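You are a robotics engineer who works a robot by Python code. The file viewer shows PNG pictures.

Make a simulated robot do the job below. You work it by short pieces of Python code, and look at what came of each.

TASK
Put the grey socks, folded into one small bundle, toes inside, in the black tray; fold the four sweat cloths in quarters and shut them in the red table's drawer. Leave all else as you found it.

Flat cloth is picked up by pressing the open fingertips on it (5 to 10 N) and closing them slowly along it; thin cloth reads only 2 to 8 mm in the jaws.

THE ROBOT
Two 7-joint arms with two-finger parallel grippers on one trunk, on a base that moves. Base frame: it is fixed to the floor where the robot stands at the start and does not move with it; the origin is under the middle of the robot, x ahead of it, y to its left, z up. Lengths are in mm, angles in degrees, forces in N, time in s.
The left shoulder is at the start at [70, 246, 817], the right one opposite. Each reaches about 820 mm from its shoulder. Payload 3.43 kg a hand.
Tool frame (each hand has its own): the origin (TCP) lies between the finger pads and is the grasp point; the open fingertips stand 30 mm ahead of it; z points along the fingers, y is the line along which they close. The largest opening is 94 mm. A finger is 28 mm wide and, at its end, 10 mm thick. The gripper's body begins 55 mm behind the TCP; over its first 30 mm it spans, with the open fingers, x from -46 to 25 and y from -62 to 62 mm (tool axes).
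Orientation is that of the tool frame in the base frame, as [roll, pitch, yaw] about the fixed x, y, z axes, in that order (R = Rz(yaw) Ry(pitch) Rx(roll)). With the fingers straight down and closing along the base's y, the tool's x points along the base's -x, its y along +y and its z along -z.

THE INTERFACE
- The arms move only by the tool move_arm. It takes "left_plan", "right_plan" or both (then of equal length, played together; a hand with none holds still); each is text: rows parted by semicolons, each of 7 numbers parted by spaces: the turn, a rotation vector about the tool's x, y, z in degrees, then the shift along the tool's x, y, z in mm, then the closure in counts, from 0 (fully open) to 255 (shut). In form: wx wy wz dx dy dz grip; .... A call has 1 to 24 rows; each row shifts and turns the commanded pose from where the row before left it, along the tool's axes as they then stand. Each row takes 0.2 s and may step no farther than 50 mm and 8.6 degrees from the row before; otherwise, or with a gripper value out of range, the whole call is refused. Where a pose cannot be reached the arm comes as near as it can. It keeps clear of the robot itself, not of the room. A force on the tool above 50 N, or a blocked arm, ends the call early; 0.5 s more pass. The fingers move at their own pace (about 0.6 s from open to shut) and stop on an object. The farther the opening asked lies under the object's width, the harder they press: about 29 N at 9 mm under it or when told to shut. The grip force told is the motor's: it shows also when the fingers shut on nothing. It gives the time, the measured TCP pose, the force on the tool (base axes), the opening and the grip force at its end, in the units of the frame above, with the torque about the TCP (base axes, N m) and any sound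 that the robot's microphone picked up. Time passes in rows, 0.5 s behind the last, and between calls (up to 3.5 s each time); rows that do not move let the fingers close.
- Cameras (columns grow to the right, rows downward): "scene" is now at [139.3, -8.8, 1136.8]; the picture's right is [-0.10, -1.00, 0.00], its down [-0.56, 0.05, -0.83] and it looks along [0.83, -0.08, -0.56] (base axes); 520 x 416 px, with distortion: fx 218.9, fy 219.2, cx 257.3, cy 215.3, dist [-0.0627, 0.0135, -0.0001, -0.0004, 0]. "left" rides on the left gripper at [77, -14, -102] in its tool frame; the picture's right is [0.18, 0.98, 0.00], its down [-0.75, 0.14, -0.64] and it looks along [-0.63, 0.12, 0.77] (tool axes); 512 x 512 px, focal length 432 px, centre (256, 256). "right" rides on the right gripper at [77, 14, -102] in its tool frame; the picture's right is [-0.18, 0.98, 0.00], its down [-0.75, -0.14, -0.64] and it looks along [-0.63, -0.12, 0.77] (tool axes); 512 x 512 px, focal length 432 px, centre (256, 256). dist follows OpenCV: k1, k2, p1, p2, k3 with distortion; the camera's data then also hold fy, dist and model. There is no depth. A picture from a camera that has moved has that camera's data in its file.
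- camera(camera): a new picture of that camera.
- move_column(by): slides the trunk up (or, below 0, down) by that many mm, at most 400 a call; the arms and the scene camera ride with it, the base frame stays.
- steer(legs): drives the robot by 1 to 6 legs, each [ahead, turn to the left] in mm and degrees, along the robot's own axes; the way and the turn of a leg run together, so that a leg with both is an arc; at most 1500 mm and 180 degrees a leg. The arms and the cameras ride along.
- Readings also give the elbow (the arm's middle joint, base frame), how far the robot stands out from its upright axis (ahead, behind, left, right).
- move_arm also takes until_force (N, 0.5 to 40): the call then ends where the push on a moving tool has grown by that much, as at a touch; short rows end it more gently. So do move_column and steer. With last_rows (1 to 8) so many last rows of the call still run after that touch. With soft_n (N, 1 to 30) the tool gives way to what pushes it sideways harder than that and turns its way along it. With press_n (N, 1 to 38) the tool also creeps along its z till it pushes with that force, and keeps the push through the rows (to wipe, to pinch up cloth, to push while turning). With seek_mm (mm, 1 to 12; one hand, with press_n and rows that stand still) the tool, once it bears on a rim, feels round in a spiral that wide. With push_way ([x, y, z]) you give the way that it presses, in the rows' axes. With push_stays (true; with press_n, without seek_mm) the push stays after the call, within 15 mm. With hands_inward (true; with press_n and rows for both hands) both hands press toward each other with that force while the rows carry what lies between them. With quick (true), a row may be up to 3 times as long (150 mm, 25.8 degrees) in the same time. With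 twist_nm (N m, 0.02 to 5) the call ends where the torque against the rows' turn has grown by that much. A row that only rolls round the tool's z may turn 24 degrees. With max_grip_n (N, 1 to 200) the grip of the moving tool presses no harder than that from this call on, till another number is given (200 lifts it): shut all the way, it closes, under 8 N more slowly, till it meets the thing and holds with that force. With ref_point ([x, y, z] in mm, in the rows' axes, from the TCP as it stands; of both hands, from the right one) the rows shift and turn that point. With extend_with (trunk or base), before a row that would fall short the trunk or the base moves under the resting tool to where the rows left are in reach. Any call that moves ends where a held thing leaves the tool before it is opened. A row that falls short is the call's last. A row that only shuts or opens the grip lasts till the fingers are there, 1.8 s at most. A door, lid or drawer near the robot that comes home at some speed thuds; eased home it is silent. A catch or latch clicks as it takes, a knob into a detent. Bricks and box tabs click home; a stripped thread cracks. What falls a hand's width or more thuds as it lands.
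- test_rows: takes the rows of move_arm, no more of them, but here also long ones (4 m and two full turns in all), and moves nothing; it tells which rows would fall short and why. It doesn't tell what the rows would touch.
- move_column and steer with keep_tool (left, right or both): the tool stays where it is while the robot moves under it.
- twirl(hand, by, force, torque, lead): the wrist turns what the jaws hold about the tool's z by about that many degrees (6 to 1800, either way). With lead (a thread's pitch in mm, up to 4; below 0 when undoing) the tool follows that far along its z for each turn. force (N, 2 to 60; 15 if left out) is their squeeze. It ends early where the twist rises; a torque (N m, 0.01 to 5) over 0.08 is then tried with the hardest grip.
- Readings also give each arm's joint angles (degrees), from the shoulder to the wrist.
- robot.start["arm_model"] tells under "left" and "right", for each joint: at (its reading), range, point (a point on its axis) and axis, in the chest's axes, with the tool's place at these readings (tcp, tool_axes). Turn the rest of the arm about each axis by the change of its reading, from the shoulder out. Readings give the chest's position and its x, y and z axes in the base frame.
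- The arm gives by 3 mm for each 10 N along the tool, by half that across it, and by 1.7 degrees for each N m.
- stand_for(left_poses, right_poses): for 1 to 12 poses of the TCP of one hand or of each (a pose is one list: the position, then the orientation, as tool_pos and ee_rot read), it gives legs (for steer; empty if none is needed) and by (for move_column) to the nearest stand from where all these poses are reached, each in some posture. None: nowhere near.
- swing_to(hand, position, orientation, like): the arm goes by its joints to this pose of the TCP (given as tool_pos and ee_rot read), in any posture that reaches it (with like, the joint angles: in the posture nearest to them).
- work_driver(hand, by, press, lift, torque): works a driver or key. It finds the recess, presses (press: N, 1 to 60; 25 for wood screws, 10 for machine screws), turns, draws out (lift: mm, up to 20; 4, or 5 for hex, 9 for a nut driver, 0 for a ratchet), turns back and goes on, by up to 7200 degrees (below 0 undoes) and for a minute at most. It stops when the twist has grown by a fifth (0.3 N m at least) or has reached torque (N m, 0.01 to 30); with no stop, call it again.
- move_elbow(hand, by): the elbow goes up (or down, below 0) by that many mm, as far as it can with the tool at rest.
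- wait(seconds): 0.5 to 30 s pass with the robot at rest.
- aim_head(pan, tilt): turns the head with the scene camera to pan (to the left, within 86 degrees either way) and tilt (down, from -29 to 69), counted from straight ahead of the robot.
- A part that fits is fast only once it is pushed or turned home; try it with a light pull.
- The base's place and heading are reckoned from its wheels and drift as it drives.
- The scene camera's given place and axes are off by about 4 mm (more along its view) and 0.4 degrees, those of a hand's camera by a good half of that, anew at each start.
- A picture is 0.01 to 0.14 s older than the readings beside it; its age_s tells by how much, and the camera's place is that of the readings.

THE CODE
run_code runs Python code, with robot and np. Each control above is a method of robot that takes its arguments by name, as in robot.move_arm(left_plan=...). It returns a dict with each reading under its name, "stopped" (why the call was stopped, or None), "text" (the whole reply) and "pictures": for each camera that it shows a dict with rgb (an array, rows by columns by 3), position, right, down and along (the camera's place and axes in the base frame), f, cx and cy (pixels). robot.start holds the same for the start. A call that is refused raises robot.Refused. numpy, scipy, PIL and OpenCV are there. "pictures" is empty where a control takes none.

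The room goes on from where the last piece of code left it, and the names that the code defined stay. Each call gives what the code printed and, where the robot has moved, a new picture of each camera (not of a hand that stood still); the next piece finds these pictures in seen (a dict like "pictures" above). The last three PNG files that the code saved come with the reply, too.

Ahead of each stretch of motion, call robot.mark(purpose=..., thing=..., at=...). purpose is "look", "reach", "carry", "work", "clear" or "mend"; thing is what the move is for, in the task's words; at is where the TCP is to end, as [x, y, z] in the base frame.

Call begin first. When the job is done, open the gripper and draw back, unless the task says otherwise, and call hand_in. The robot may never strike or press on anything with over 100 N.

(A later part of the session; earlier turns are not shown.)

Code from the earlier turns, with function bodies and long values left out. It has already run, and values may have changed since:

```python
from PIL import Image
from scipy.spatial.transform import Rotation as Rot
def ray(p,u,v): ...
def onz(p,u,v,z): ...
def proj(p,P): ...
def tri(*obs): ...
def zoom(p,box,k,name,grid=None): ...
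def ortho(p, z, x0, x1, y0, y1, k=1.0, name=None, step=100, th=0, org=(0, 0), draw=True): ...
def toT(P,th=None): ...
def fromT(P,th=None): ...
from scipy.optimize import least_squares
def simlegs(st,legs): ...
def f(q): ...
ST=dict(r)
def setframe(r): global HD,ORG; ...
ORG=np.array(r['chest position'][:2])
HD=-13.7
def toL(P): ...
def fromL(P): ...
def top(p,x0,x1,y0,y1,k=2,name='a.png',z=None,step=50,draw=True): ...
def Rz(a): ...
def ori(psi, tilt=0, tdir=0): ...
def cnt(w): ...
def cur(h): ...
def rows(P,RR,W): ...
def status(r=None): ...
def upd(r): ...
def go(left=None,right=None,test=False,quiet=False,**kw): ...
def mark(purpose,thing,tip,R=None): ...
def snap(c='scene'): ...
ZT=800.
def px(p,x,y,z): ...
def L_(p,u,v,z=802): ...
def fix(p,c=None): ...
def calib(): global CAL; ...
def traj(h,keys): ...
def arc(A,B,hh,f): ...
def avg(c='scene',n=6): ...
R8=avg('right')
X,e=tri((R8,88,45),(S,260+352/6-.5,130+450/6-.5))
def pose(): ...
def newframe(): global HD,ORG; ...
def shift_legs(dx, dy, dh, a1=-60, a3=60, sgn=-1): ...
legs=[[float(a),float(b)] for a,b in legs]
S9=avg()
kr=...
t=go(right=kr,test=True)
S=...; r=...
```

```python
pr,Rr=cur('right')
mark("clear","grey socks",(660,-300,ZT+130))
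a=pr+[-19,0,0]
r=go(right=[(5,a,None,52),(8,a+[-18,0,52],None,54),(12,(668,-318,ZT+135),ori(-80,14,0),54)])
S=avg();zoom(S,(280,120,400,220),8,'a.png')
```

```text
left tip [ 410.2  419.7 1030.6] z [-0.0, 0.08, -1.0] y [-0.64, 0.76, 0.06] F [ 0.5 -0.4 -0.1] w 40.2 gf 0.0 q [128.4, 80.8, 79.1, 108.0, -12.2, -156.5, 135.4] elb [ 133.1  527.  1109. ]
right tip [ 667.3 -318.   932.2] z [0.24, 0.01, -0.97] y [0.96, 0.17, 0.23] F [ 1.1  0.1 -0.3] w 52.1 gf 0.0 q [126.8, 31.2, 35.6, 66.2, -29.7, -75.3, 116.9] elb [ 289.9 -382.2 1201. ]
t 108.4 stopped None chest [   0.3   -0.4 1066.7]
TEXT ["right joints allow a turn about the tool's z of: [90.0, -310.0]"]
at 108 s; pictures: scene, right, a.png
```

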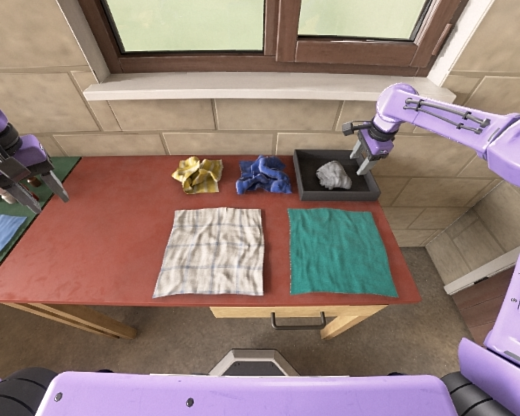

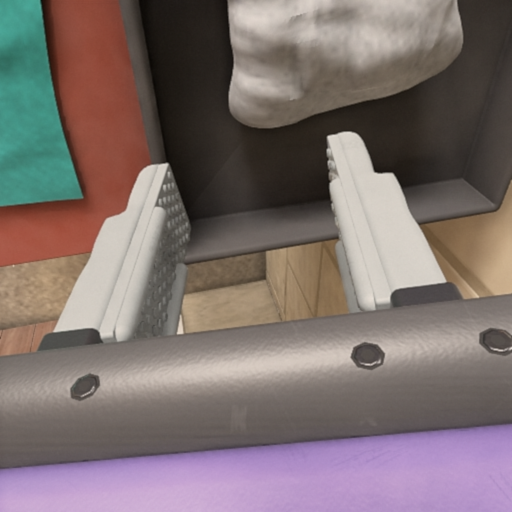

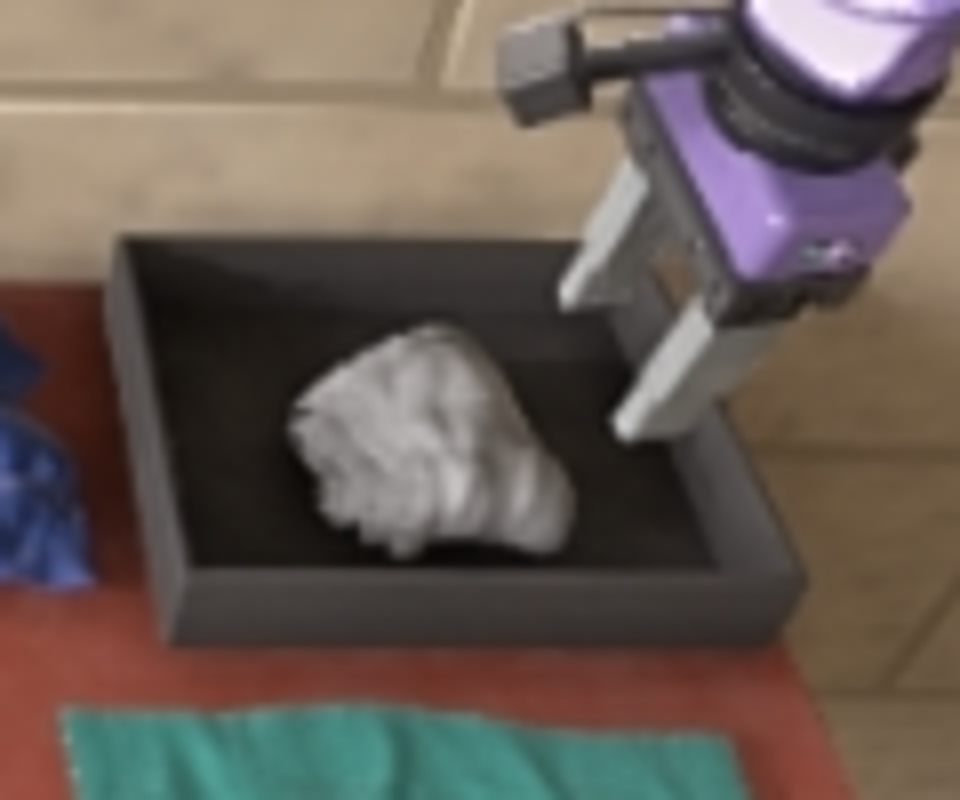

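```python
mark("clear","grey socks",(560,-180,ZT+140))
r=go(right=[(8,(590,-175,ZT+140),ori(-55,22,-20),45)])
R10=avg('right');zoom(R10,(0,0,512,340),3,'a.png')
```

```text
left tip [ 410.3  419.8 1030.6] z [-0.0, 0.08, -1.0] y [-0.64, 0.76, 0.06] F [ 0.5 -0.2  0.4] w 40.2 gf 0.0 q [128.3, 80.8, 79.1, 108.0, -12.4, -156.4, 135.2] elb [ 132.1  526.8 1109.1]
right tip [ 590.7 -174.8  938.7] z [0.35, -0.13, -0.93] y [0.78, 0.59, 0.21] F [ 0.5 -1.   1.1] w 45.9 gf 0.2 q [140.7, 20.9, 36.1, 96.7, -47.1, -65.5, 125.5] elb [ 264.3 -333.5 1266. ]
t 110.6 stopped None chest [   0.4   -0.1 1067.3]
TEXT ["right joints allow a turn about the tool's z of: [90.0, -320.0]"]
at 111 s; pictures: scene, right, a.png
```

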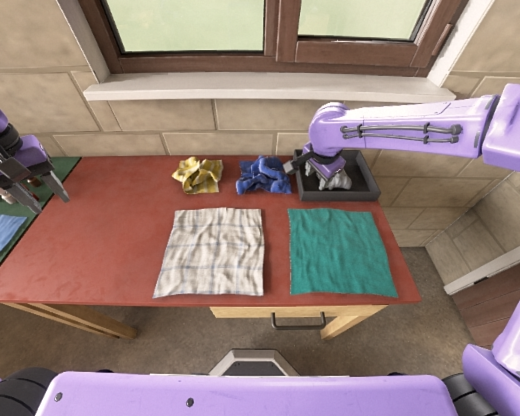

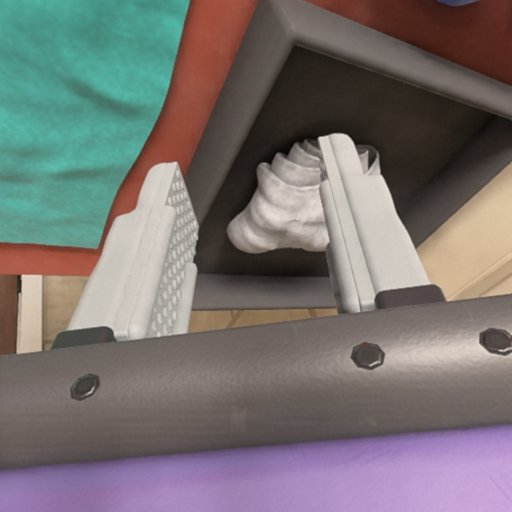

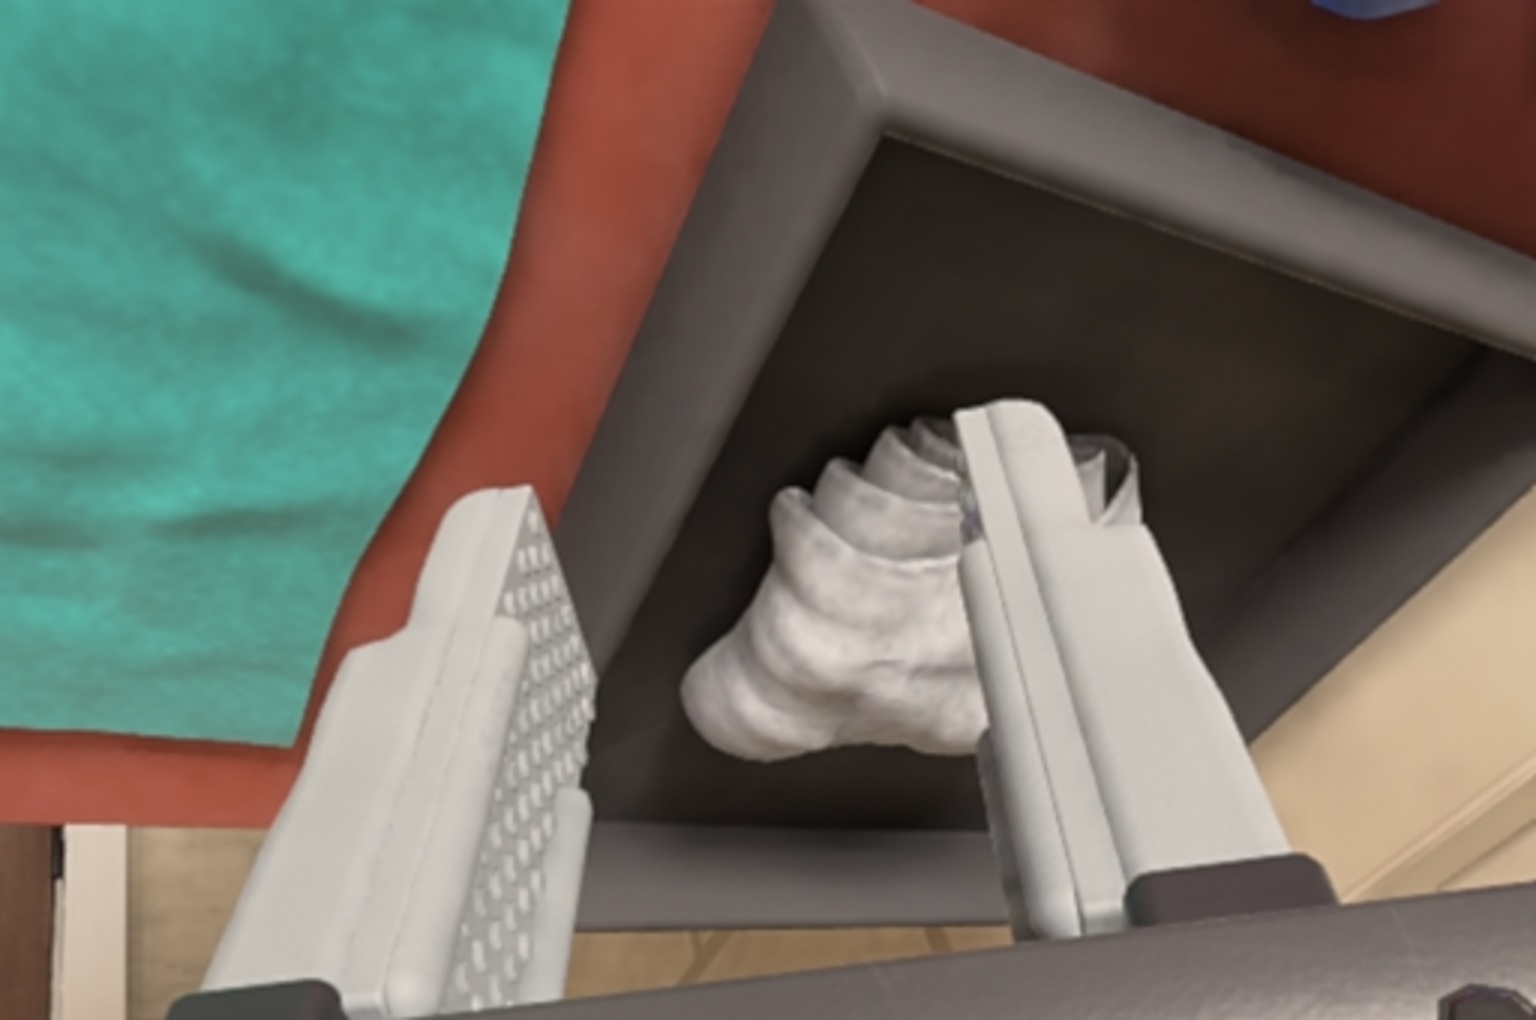

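```python
mark("reach","red table's drawer",(255,-120,720),ori(-90,70,0))
F2=(ORG.copy(),HD)
r=robot.steer(legs=[[-400,0]]);upd(r)
print('new place in old frame',toL(r['chest position']));newframe();print(HD)
S11=avg();zoom(S11,(200,90,380,230),7,'a.png')
```

```text
new place in old frame [-395.7   -2.  1067.2]
-11.255998590189026
at 114 s; pictures: scene, right, left, a.png
```

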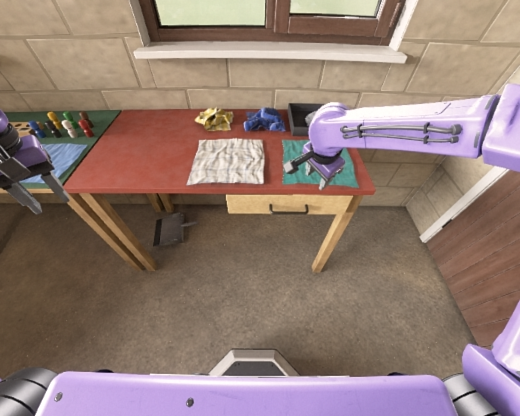

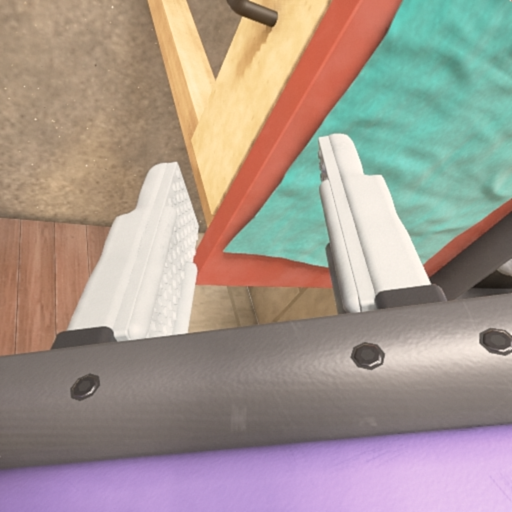

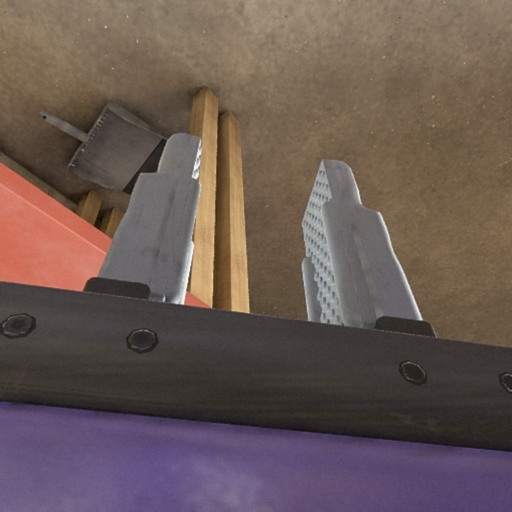

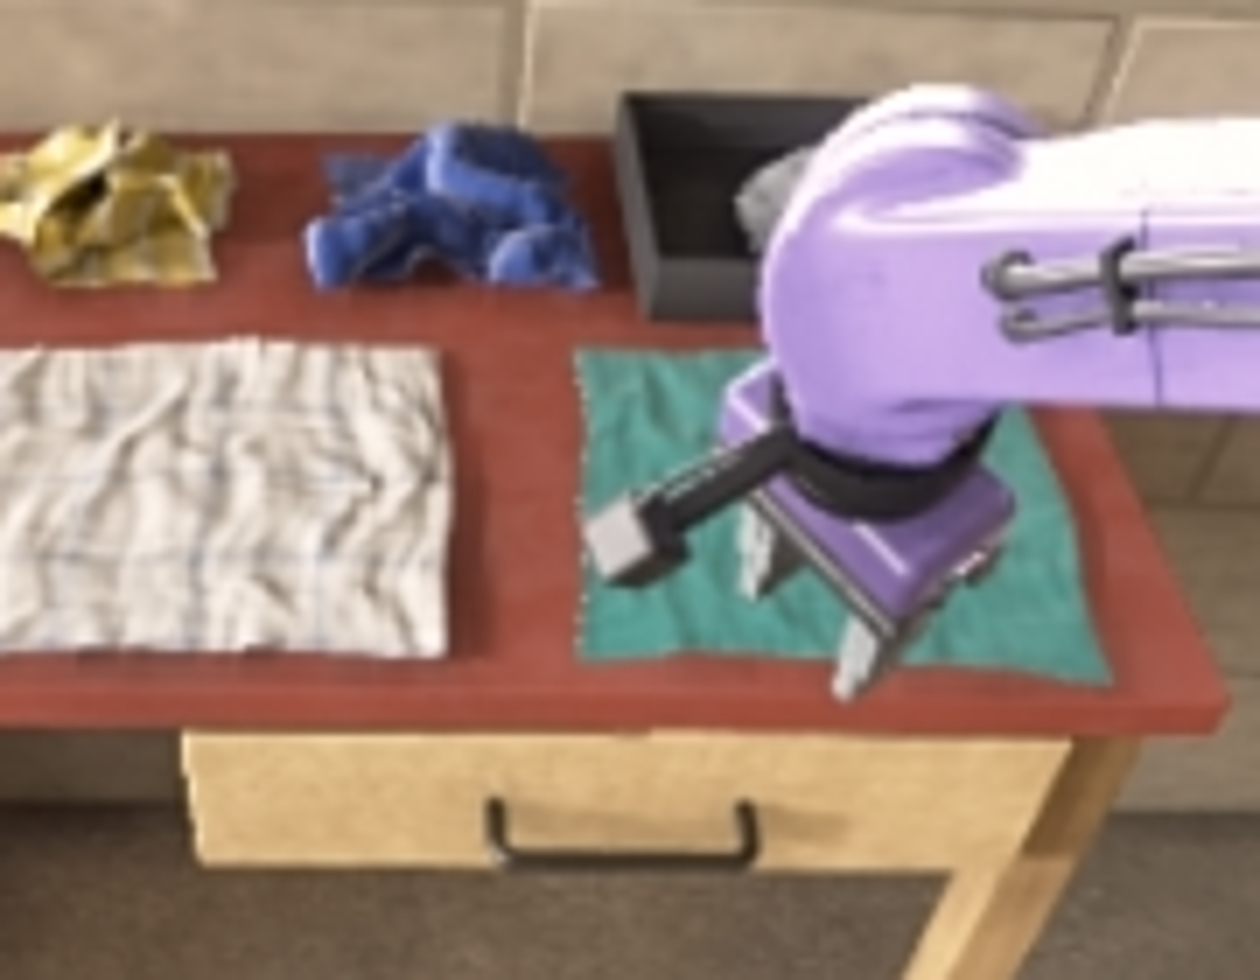

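```python
status()
R11=avg('right')
def zp(x,y): return (200+x/7-.5,90+y/7-.5)
# right root of handle
X,e=tri((S11,*zp(745,803)),(R11,274,19));print('root R',toL(X),e)
# same points from the nearer stand (S9): ortho picks at z=801 in frame F2
def px2(p,x,y,z,F):
    P=fromT([x,y,z],F[1]);P[:2]+=F[0];return proj(p,P)[0]
for n,a,b in(('rootL',(262,-48),(495,803)),('rootR',(264,-170),(745,803)),('barmid',(229,-110),(625,858)),('lowL',(250,89),(200,865))):
    X,e=tri((S9,*px2(S9,*a,801,F2)),(S11,*zp(*b)));print(n,toL(X),e)
print('edge',L_(S11,*zp(20,692),800),L_(S11,*zp(1225,700),800),L_(S11,75,186.5,800))
print('corner teal',L_(R11,223,252,802),L_(S11,*zp(1112,682),802))
top(S11,550,1350,-500,400,1.6,'a.png',z=801);
```

```text
left tip [ 409.8  420.  1030.4] z [-0.0, 0.08, -1.0] y [-0.64, 0.76, 0.06] F [ 0.7 -0.2  0.3] w 40.2 gf 0.1 q [128.3, 80.8, 79.1, 108.0, -12.4, -156.3, 135.2] elb [ 132.1  527.5 1109. ]
right tip [ 590.2 -174.8  938.3] z [0.35, -0.13, -0.93] y [0.78, 0.59, 0.21] F [ 0.4 -0.9  0.6] w 45.9 gf 0.0 q [140.7, 20.9, 36.1, 96.6, -47.0, -65.6, 125.4] elb [ 262.7 -333.5 1266. ]
t 113.7 stopped None chest [   0.     0.  1067.2]
root R [ 685.7 -198.6  716.5] [0.8, 0.8]
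rootL [675.6 -58.9 725.1] [0.7, 0.7]
rootR [ 675.3 -196.3  729. ] [0.7, 0.7]
barmid [ 636.9 -127.9  726.9] [1.3, 1.3]
lowL [677.6 107.8 663.3] [1.7, 1.7]
edge [681.1 190.3 800. ] [ 691.5 -441.1  800. ] [684.7 671.  800. ]
corner teal [ 697.5 -382.2  802. ] [ 700.9 -381.4  802. ]
at 114 s; pictures: a.png
```

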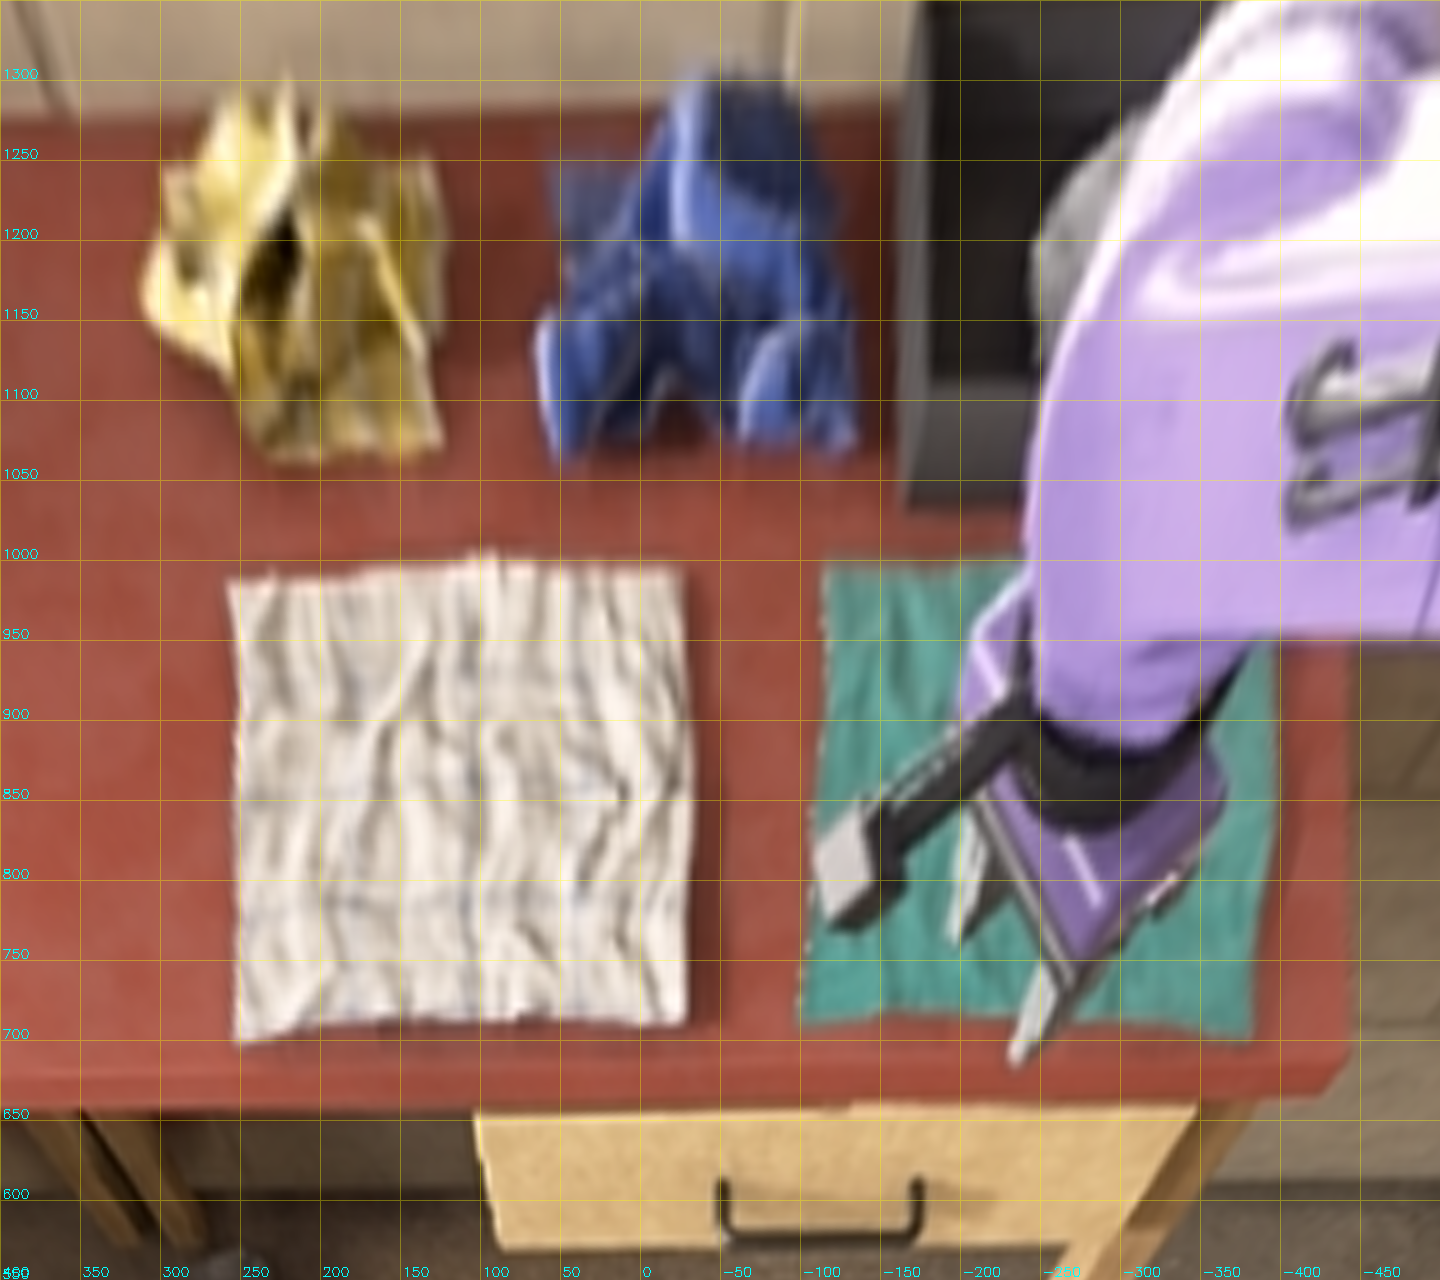

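```python
RH=ori(-89,70,1)
kr=[(5,(570,-150,840),ori(-73,47,-5),42),(11,(590,-128,737),RH,40)]
t=go(right=kr+[(14,(657,-128,713),RH,40),(24,(410,-132,713),RH,40)],test=True)
mark("reach","red table's drawer",(657,-128,713),RH)
r=go(right=kr)
R12=avg('right');zoom(R12,(0,0,512,340),3,'a.png')
```

```text
right max step [33.7  6.6]
right hand would fall short: row 9, 10, 11, 16, 19, 21, 23 (row 9: joint 5, 7 at its end (1 is at the shoulder); short by 12.0 mm and 3.0 degrees; another posture of the arm reaches the last pose; with extend_with the robot looks for a place from which the rows are in reach)
left tip [ 409.4  419.9 1030.6] z [-0.0, 0.08, -1.0] y [-0.64, 0.76, 0.06] F [0.7 0.  0.4] w 40.2 gf 0.1 q [128.1, 80.8, 79.4, 108.0, -12.3, -156.5, 135.4] elb [ 132.1  527.5 1109. ]
right tip [ 580.7 -136.1  774.9] z [0.86, -0.0, -0.51] y [0.5, 0.15, 0.85] F [ 2.1 -1.4  2.2] w 40.0 gf 0.2 q [30.5, 40.2, 122.6, 115.5, -163.6, -80.3, 172.6] elb [ 203.4 -414.7  871. ]
t 117.9 stopped None chest [  -0.6   -0.  1066.9]
TEXT ['right hand out of reach, approached as far as the arm can: row 9 (row 9: joint 5, 7 at its end (1 is at the shoulder); short by 12.0 mm and 3.0 degrees)', "right joints allow a turn about the tool's z of: [0.0, -360.0]"]
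at 118 s; pictures: scene, right, a.png
```

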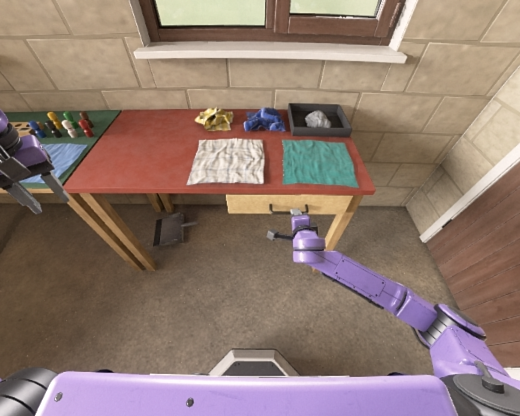

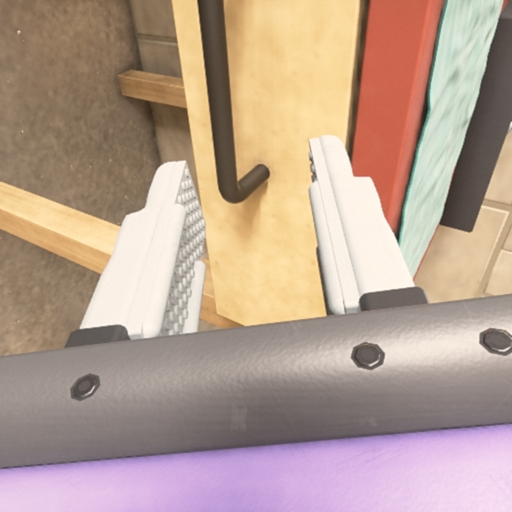

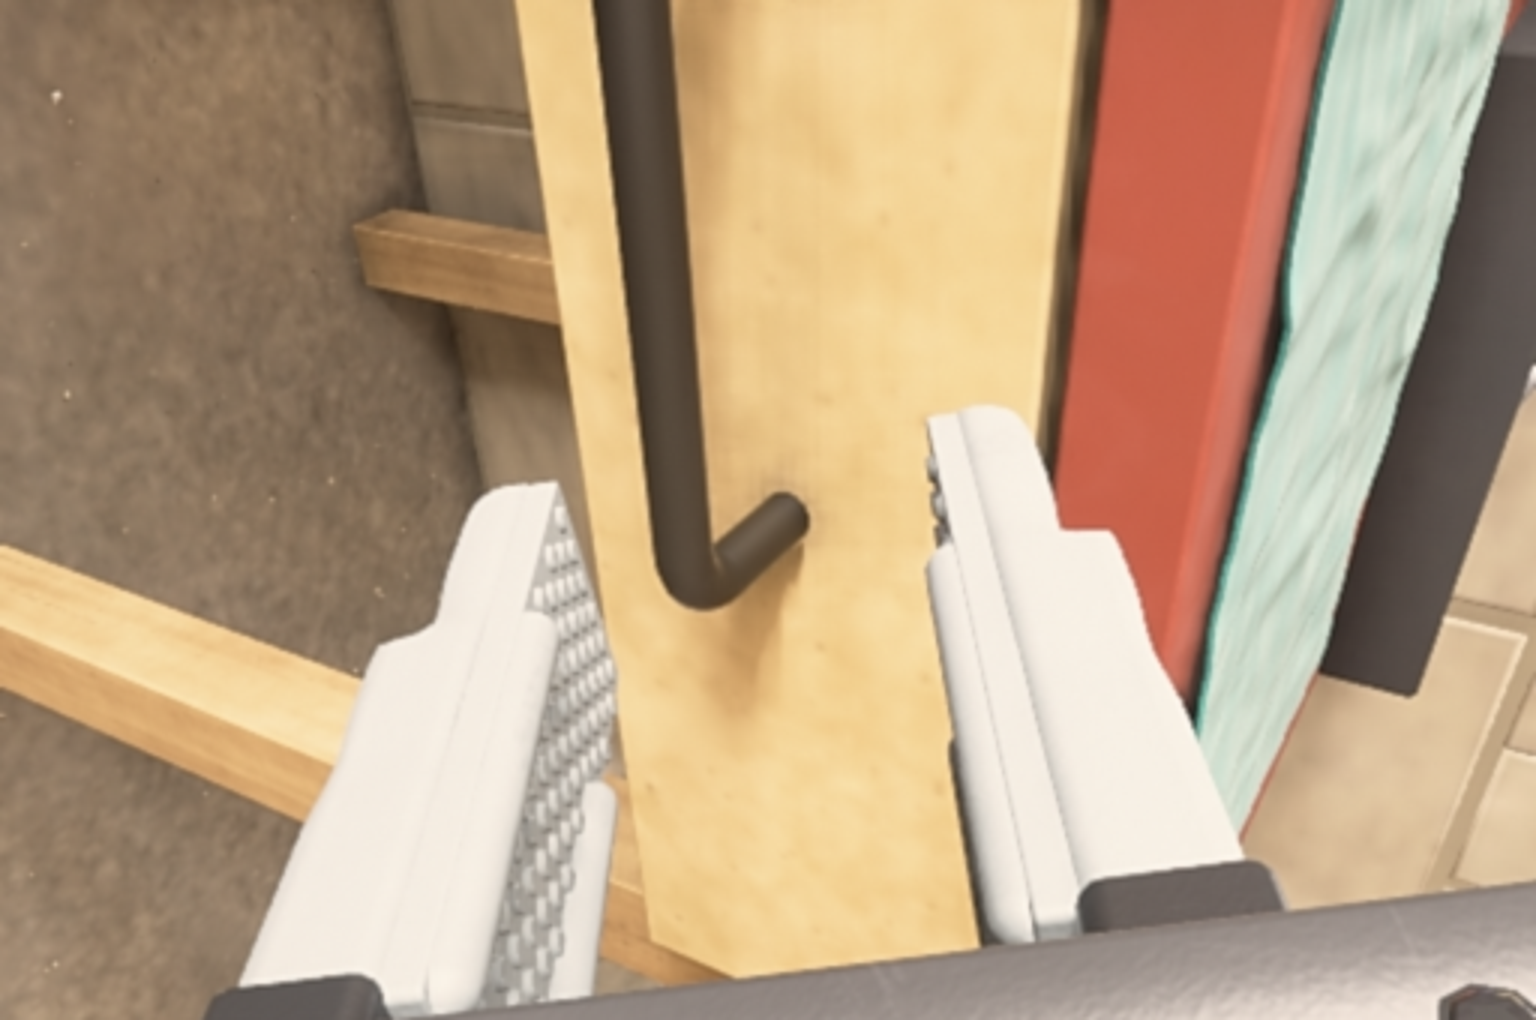

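```python
AM=robot.start['arm_model']
def fk(h,q):
    m=AM[h];R=np.eye(3);t=np.zeros(3);pts=[]
    for i in range(7):
        a=np.array(m['axis'][i]);a=a/np.linalg.norm(a);p=np.array(m['point'][i])
        pts.append(R@p+t)
        Ri=Rot.from_rotvec(a*np.radians(q[i]-m['at'][i])).as_matrix()
        t=R@(p-Ri@p)+t;R=R@Ri
    A=np.array(m['tool_axes']).T;u,_,vt=np.linalg.svd(A);A=u@vt
    Rt=R@A;tcp=R@np.array(m['tcp'])+t
    return tcp+30*Rt[:,2],Rt,np.array(pts)
def ik(h,tip,R,q0,cz=None,w=0.02):
    cz=ST['chest position'][2] if cz is None else cz
    lo,hi=np.array(AM[h]['range']).T;tip=np.array(tip,float)-[0,0,cz];q0=np.clip(q0,lo+1,hi-1)
    def f(q):
        p,Rt,_=fk(h,q);return np.concatenate([p-tip,3*np.degrees(Rot.from_matrix(Rt@R.T).as_rotvec()),w*(q-q0)])
    o=least_squares(f,q0,bounds=(lo+.5,hi-.5));return o.x,np.linalg.norm(o.fun[:6])
q=np.array(ST['right_joint angles']);p,Rt,pts=fk('right',q);print(p+[0,0,1067],cur('right')[0],pts[3]+[0,0,1067])
X,e=tri((R12,262,171),(R11,274,19));print('root',toL(X),e)
X,e=tri((R12,230,195),(R11,236,2));print('bend',toL(X),e)
X,e=tri((R12,230,195),(S11,*zp(745,853)));print('bend',toL(X),e)
rng=np.random.default_rng(0)
for name,R in(('psi-90 t70',ori(-89,70,1)),('psi-90 t55',ori(-89,55,1)),('psi+90 t70',ori(91,70,1))):
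    print(name)
    for x in(657,530,410):
        qq,e=ik('right',(x,-128,713),R,q);print('  ',x,qq.round(),round(e,1))
```

```text
[ 581.2 -136.2  775. ] [ 580.7 -136.1  774.9] [ 204.1 -414.2  870.8]
root [ 686.9 -198.6  713.7] [0.1, 0.1]
bend [ 654.  -198.9  710.1] [0.6, 0.6]
bend [ 651.4 -196.3  713. ] [1.3, 1.3]
psi-90 t70
   657 [  40.   34.  117.   92. -163.  -60.  171.] 41.0
   530 [  19.   42.  128.  119. -163.  -74.  171.] 54.5
   410 [  -0.   47.  135.  137. -163.  -83.  171.] 74.6
psi-90 t55
   657 [  36.   30.  122.   91. -163.  -66.  171.] 0.0
   530 [  16.   37.  131.  117. -163.  -79.  171.] 13.5
   410 [  -4.   42.  137.  137. -163.  -88.  171.] 34.3
psi+90 t70
   657 [  88.   22.   44.   90. -163.  -72.   64.] 0.0
   530 [  82.   32.   46.  113. -163.  -97.   68.] 0.0
   410 [  70.   37.   46.  128. -163. -121.   75.] 0.0
at 118 s; pictures: none, as the robot has not moved
```

```python
status()
BAR=np.array([651.5,-128,713.])
def hp(t,dx=0,back=0):
    R=ori(-89,t,1);return BAR+np.array([-dx,-dx*0.016,0])+(13-back)*R[:,2],R
for t0,t1 in((50,50),(50,38),(45,45),(42,42)):
    a,Ra=hp(t0,0,45);b,Rb=hp(t0);c,Rc=hp(t1,250)
    print(t0,t1)
    go(right=[(4,a,Ra,30),(7,b,Rb,30),(22,c,Rc,30)],test=True)
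```

```text
left tip [ 409.4  419.9 1030.6] z [-0.0, 0.08, -1.0] y [-0.64, 0.76, 0.06] F [0.7 0.  0.4] w 40.2 gf 0.1 q [128.1, 80.8, 79.4, 108.0, -12.3, -156.5, 135.4] elb [ 132.1  527.5 1109. ]
right tip [ 580.7 -136.1  774.9] z [0.86, -0.0, -0.51] y [0.5, 0.15, 0.85] F [ 2.1 -1.4  2.2] w 40.0 gf 0.2 q [30.5, 40.2, 122.6, 115.5, -163.6, -80.3, 172.6] elb [ 203.4 -414.7  871. ]
t 117.9 stopped None chest [  -0.6   -0.  1066.9]
TEXT ['right hand out of reach, approached as far as the arm can: row 9 (row 9: joint 5, 7 at its end (1 is at the shoulder); short by 12.0 mm and 3.0 degrees)', "right joints allow a turn about the tool's z of: [0.0, -360.0]"]
50 50
right max step [22.8  3.1]
right hand would fall short: row 17, 18, 19, 21 (row 17: joint 5, 7 at its end (1 is at the shoulder); short by 24.0 mm and 1.0 degrees; another posture of the arm reaches the last pose; with extend_with the robot looks for a place from which the rows are in reach)
50 38
right max step [22.7  3.1]
every row is in reach
45 45
right max step [22.8  4.1]
right hand would fall short: row 20, 21 (row 20: joint 5, 7 at its end (1 is at the shoulder); short by 8.0 mm and 0.0 degrees; another posture of the arm reaches the last pose; with extend_with the robot looks for a place from which the rows are in reach)
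42 42
right max step [22.8  4.8]
every row is in reach
at 118 s; pictures: scene
```

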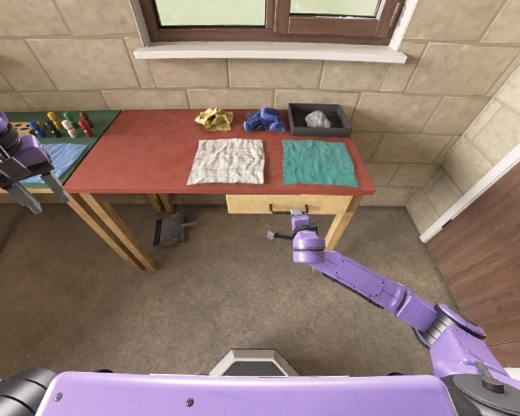

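```python
def safe(**k):
    kk={a:k[a] for a in('left','right') if a in k}
    import io,contextlib
    buf=io.StringIO()
    with contextlib.redirect_stdout(buf): t=go(test=True,**kk)
    if 'every row is in reach' not in t['text']:
        print(buf.getvalue());raise RuntimeError('not in reach, nothing moved')
    return go(**k)
a,Ra=hp(42,0,42);b,Rb=hp(42,0,-2)
mark("reach","red table's drawer",b,Rb)
r=safe(right=[(4,a,Ra,28),(9,b,Rb,28),(12,None,None,0),(13,None,None,0)])
```

```text
left tip [ 409.2  419.8 1030.7] z [-0.0, 0.08, -1.0] y [-0.64, 0.76, 0.06] F [ 1.1 -0.2  0. ] w 40.2 gf 0.0 q [128.0, 80.9, 79.4, 108.0, -12.4, -156.4, 135.3] elb [ 132.1  527.5 1109. ]
right tip [ 660.4 -127.3  701. ] z [0.67, 0.01, -0.74] y [0.74, 0.01, 0.67] F [-1.9 -1.5  1.3] w 11.9 gf 29.4 q [40.8, 25.7, 124.5, 84.8, -144.0, -73.8, 161.3] elb [ 259.7 -349.4  873. ]
t 121.5 stopped None chest [  -0.8   -0.2 1067.4]
TEXT ["right joints allow a turn about the tool's z of: [20.0, -360.0]"]
at 122 s; pictures: scene, right
```

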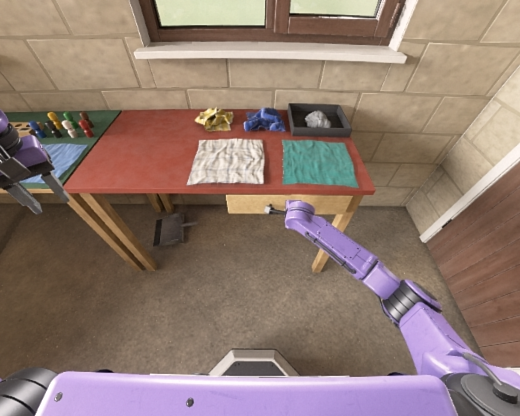

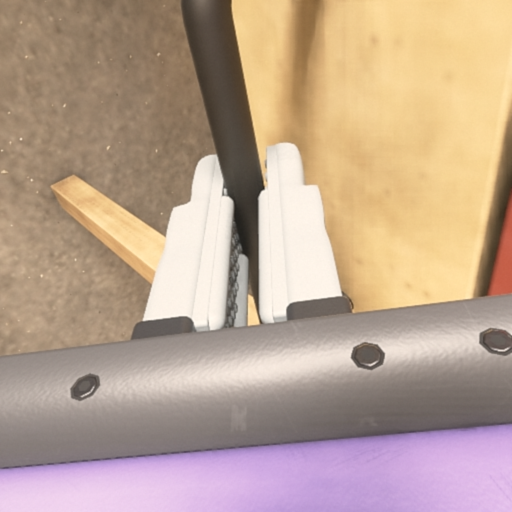

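```python
pr,Rr=cur('right');c=pr+np.array([-200,-3.2,0])
mark("work","red table's drawer",c,Rr)
r=safe(right=[(18,c,Rr,0)],soft_n=8)
S=avg();zoom(S,(200,150,400,290),6,'a.png')
```

```text
left tip [ 410.6  421.  1029.5] z [-0.0, 0.08, -1.0] y [-0.64, 0.76, 0.06] F [ 0.2 -1.   0. ] w 40.2 gf 0.0 q [128.0, 80.9, 79.4, 108.0, -12.4, -156.4, 135.2] elb [ 131.1  527.3 1109. ]
right tip [ 465.7 -128.5  700.8] z [0.67, 0.02, -0.74] y [0.74, 0.01, 0.67] F [10.1  7.9  0.5] w 11.9 gf 28.4 q [7.1, 36.9, 133.8, 125.8, -157.1, -90.5, 173.4] elb [ 120.4 -402.6  827. ]
t 125.8 stopped None chest [   0.8    0.9 1067.5]
TEXT ["right joints allow a turn about the tool's z of: [10.0, -360.0]"]
at 126 s; pictures: scene, right, a.png
```

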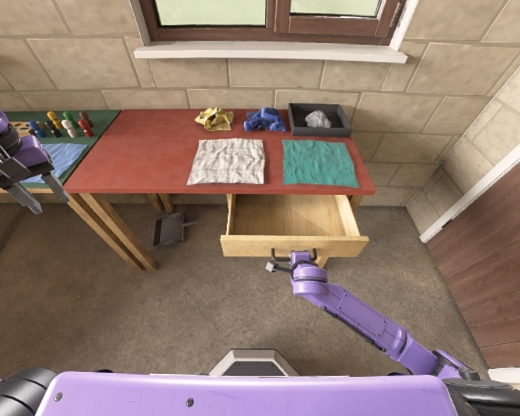

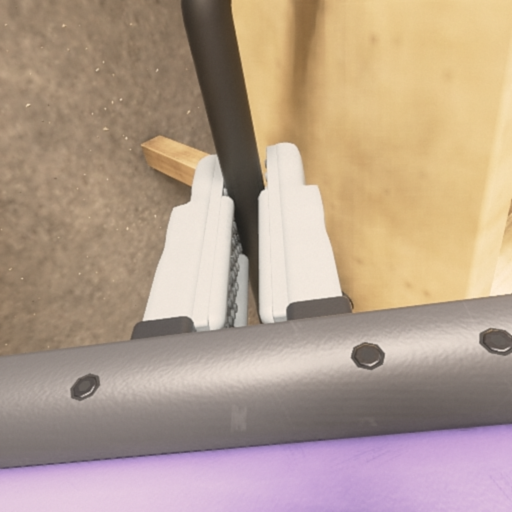

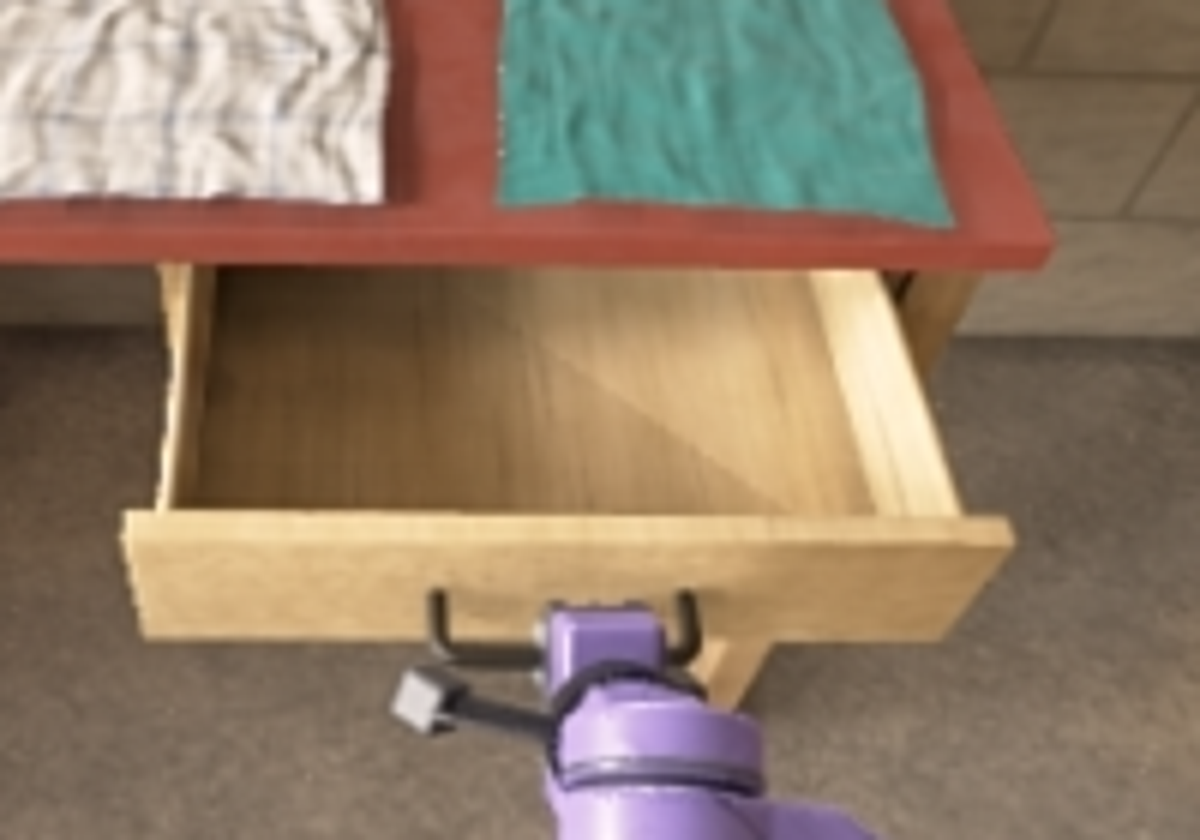

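```python
pr,Rr=cur('right');bar=pr-15*Rr[:,2]
R2=ori(-89.3,28,0.7);c=bar+np.array([-100,1,0])+15*R2[:,2]
mark("work","red table's drawer",c,R2)
r=safe(right=[(12,c,R2,0)],until_force=12)
S=avg();zoom(S,(200,170,400,310),6,'a.png')
```

```text
left tip [ 410.5  420.1 1030. ] z [-0.0, 0.08, -1.0] y [-0.64, 0.76, 0.06] F [-0.1 -0.6  0. ] w 40.2 gf 0.0 q [128.1, 80.8, 79.4, 108.0, -12.2, -156.6, 135.4] elb [ 132.1  527.5 1109. ]
right tip [ 363.4 -129.4  699.1] z [0.48, 0.0, -0.88] y [0.88, 0.01, 0.48] F [10.1  1.7 -1.8] w 11.9 gf 29.3 q [-9.9, 31.2, 141.4, 138.3, -148.7, -109.5, 172.4] elb [  47.7 -380.4  809. ]
t 130.2 stopped None chest [   0.7    0.1 1066.8]
TEXT ["right joints allow a turn about the tool's z of: [0.0, -360.0]"]
at 130 s; pictures: scene, right, a.png
```

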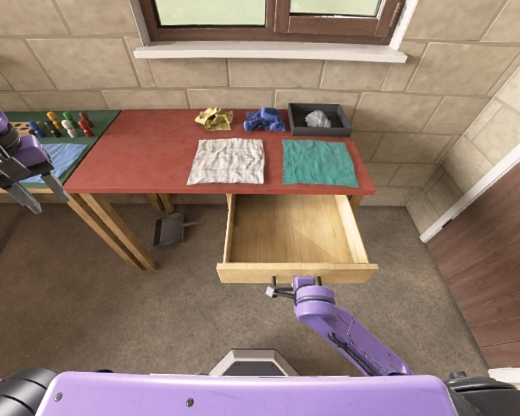

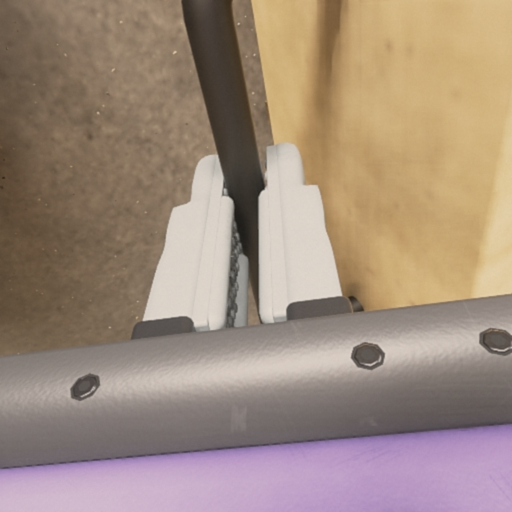

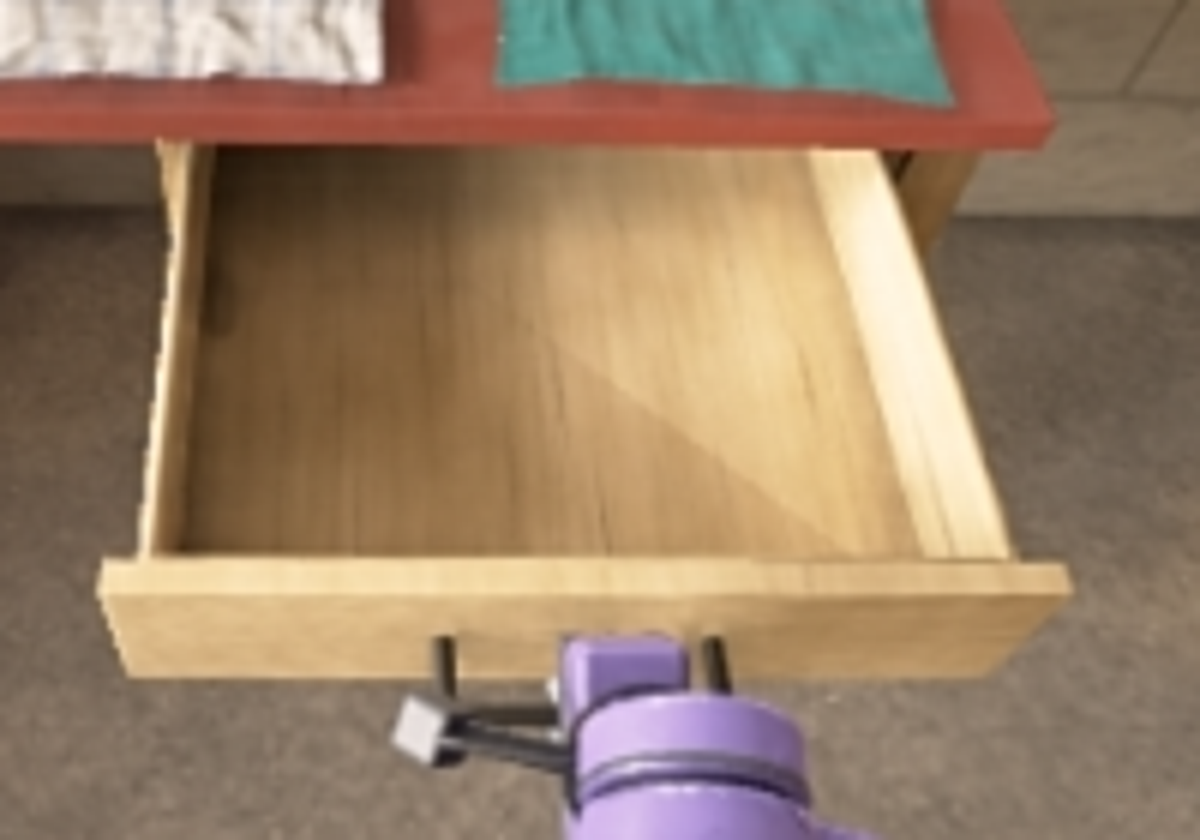

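```python
import io,contextlib
def tst(**k):
    buf=io.StringIO()
    with contextlib.redirect_stdout(buf): t=go(test=True,**k)
    return t['text']
pr,Rr=cur('right')
RL0=ori(-90);RR0=ori(90)
kr=[(2,None,None,26),(5,pr-55*Rr[:,2],None,26),(9,(370,-170,880),ori(-55,15,0),36),(24,(500,-260,1000),ori(65),36)]
print(tst(right=kr))
# IK survey of fold 1 (far edge to near edge) for a cloth whose middle is at yc, table edge at xe
def survey(xe,yc,cz,tend):
    out=[]
    for h,sg,psi,q0 in(('left',1,-90,[125,25,55,85,-35,-85,-10]),('right',-1,90,[125,25,55,85,-35,-85,-10])):
        y=yc+sg*108;q=np.array(q0,float);rec=[]
        for f in np.linspace(0,1,6):
            p=arc(np.array([xe+262,y,803.]),np.array([xe+50,y,820.]),85,f)
            q,e=ik(h,p,ori(psi,tend*f,0),q,cz);rec.append(e)
            if f==0:qs=q.copy()
        out.append((h[0],round(max(rec),1),qs.round().astype(int).tolist(),q.round().astype(int).tolist()))
    return out
for xe in(320,360,400):
    for yc in(0,150):
        for cz in(1067,1150):
            print(xe,yc,cz,survey(xe,yc,cz,60))
```

```text
right hand would fall short: row 5, 6, 7, 8, 9, 10, 11, 12, 13, 14, 15, 16 (row 5: joint 4, 7 at its end (1 is at the shoulder); short by 25.0 mm and 0.0 degrees; another posture of the arm reaches the last pose; with extend_with the robot looks for a place from which the rows are in reach)
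320 0 1067 [('l', np.float64(28.4), [108, 18, 54, 75, -41, -80, -22], [115, 0, 42, 143, -100, -124, 111]), ('r', np.float64(28.3), [108, 18, 54, 75, -41, -80, -22], [114, 1, 42, 143, -100, -125, 110])]
320 0 1150 [('l', np.float64(5.4), [99, 15, 51, 70, -47, -71, -25], [90, 18, 37, 138, -128, -130, 98]), ('r', np.float64(5.4), [99, 15, 51, 70, -47, -71, -25], [90, 19, 37, 138, -128, -130, 98])]
320 150 1067 [('l', np.float64(69.6), [111, 38, 50, 81, -45, -80, -34], [119, 146, 16, 143, -163, -15, -62]), ('r', np.float64(0.0), [102, -7, 57, 51, -33, -86, -16], [127, -22, 56, 126, -90, -102, 98])]
320 150 1150 [('l', np.float64(47.7), [102, 35, 49, 76, -51, -70, -38], [107, 33, 2, 143, -163, -113, 100]), ('r', np.float64(0.0), [92, -10, 54, 44, -39, -79, -20], [103, -22, 46, 117, -99, -115, 103])]
360 0 1067 [('l', np.float64(7.7), [104, 13, 55, 60, -37, -84, -27], [109, 21, 43, 143, -120, -117, 87]), ('r', np.float64(7.7), [104, 13, 55, 60, -37, -84, -27], [108, 22, 44, 143, -120, -118, 87])]
360 0 1150 [('l', np.float64(0.0), [94, 10, 53, 54, -42, -76, -32], [93, 22, 38, 134, -135, -118, 88]), ('r', np.float64(0.0), [94, 10, 53, 54, -42, -76, -32], [93, 22, 38, 134, -135, -118, 88])]
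360 150 1067 [('l', np.float64(55.9), [106, 31, 53, 67, -41, -84, -39], [-2, 80, 146, 143, -163, -69, 12]), ('r', np.float64(0.1), [92, -18, 59, 22, -30, -97, -24], [131, -22, 52, 123, -95, -91, 92])]
360 150 1150 [('l', np.float64(16.2), [97, 28, 52, 62, -45, -74, -44], [114, 30, 3, 141, -163, -100, 96]), ('r', np.float64(5.5), [81, -22, 55, 11, -34, -88, -32], [107, -22, 43, 114, -104, -103, 97])]
400 0 1067 [('l', np.float64(0.0), [97, 4, 58, 38, -33, -91, -34], [112, 25, 42, 140, -128, -104, 77]), ('r', np.float64(0.0), [97, 4, 58, 38, -33, -92, -34], [112, 25, 42, 140, -128, -104, 77])]
400 0 1150 [('l', np.float64(0.1), [86, -1, 56, 27, -36, -85, -41], [95, 24, 40, 130, -139, -107, 79]), ('r', np.float64(0.1), [86, -1, 56, 27, -36, -85, -41], [95, 24, 40, 130, -139, -107, 79])]
400 150 1067 [('l', np.float64(22.0), [100, 23, 56, 48, -36, -89, -45], [52, 84, 94, 143, -163, -71, 21]), ('r', np.float64(20.5), [89, -21, 58, 11, -31, -93, -32], [132, -22, 47, 119, -100, -82, 87])]
400 150 1150 [('l', np.float64(0.1), [90, 19, 55, 41, -39, -81, -51], [117, 26, 4, 136, -163, -91, 95]), ('r', np.float64(27.5), [81, -21, 54, 11, -36, -81, -36], [110, -22, 40, 110, -108, -93, 92])]
at 130 s; pictures: scene
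```

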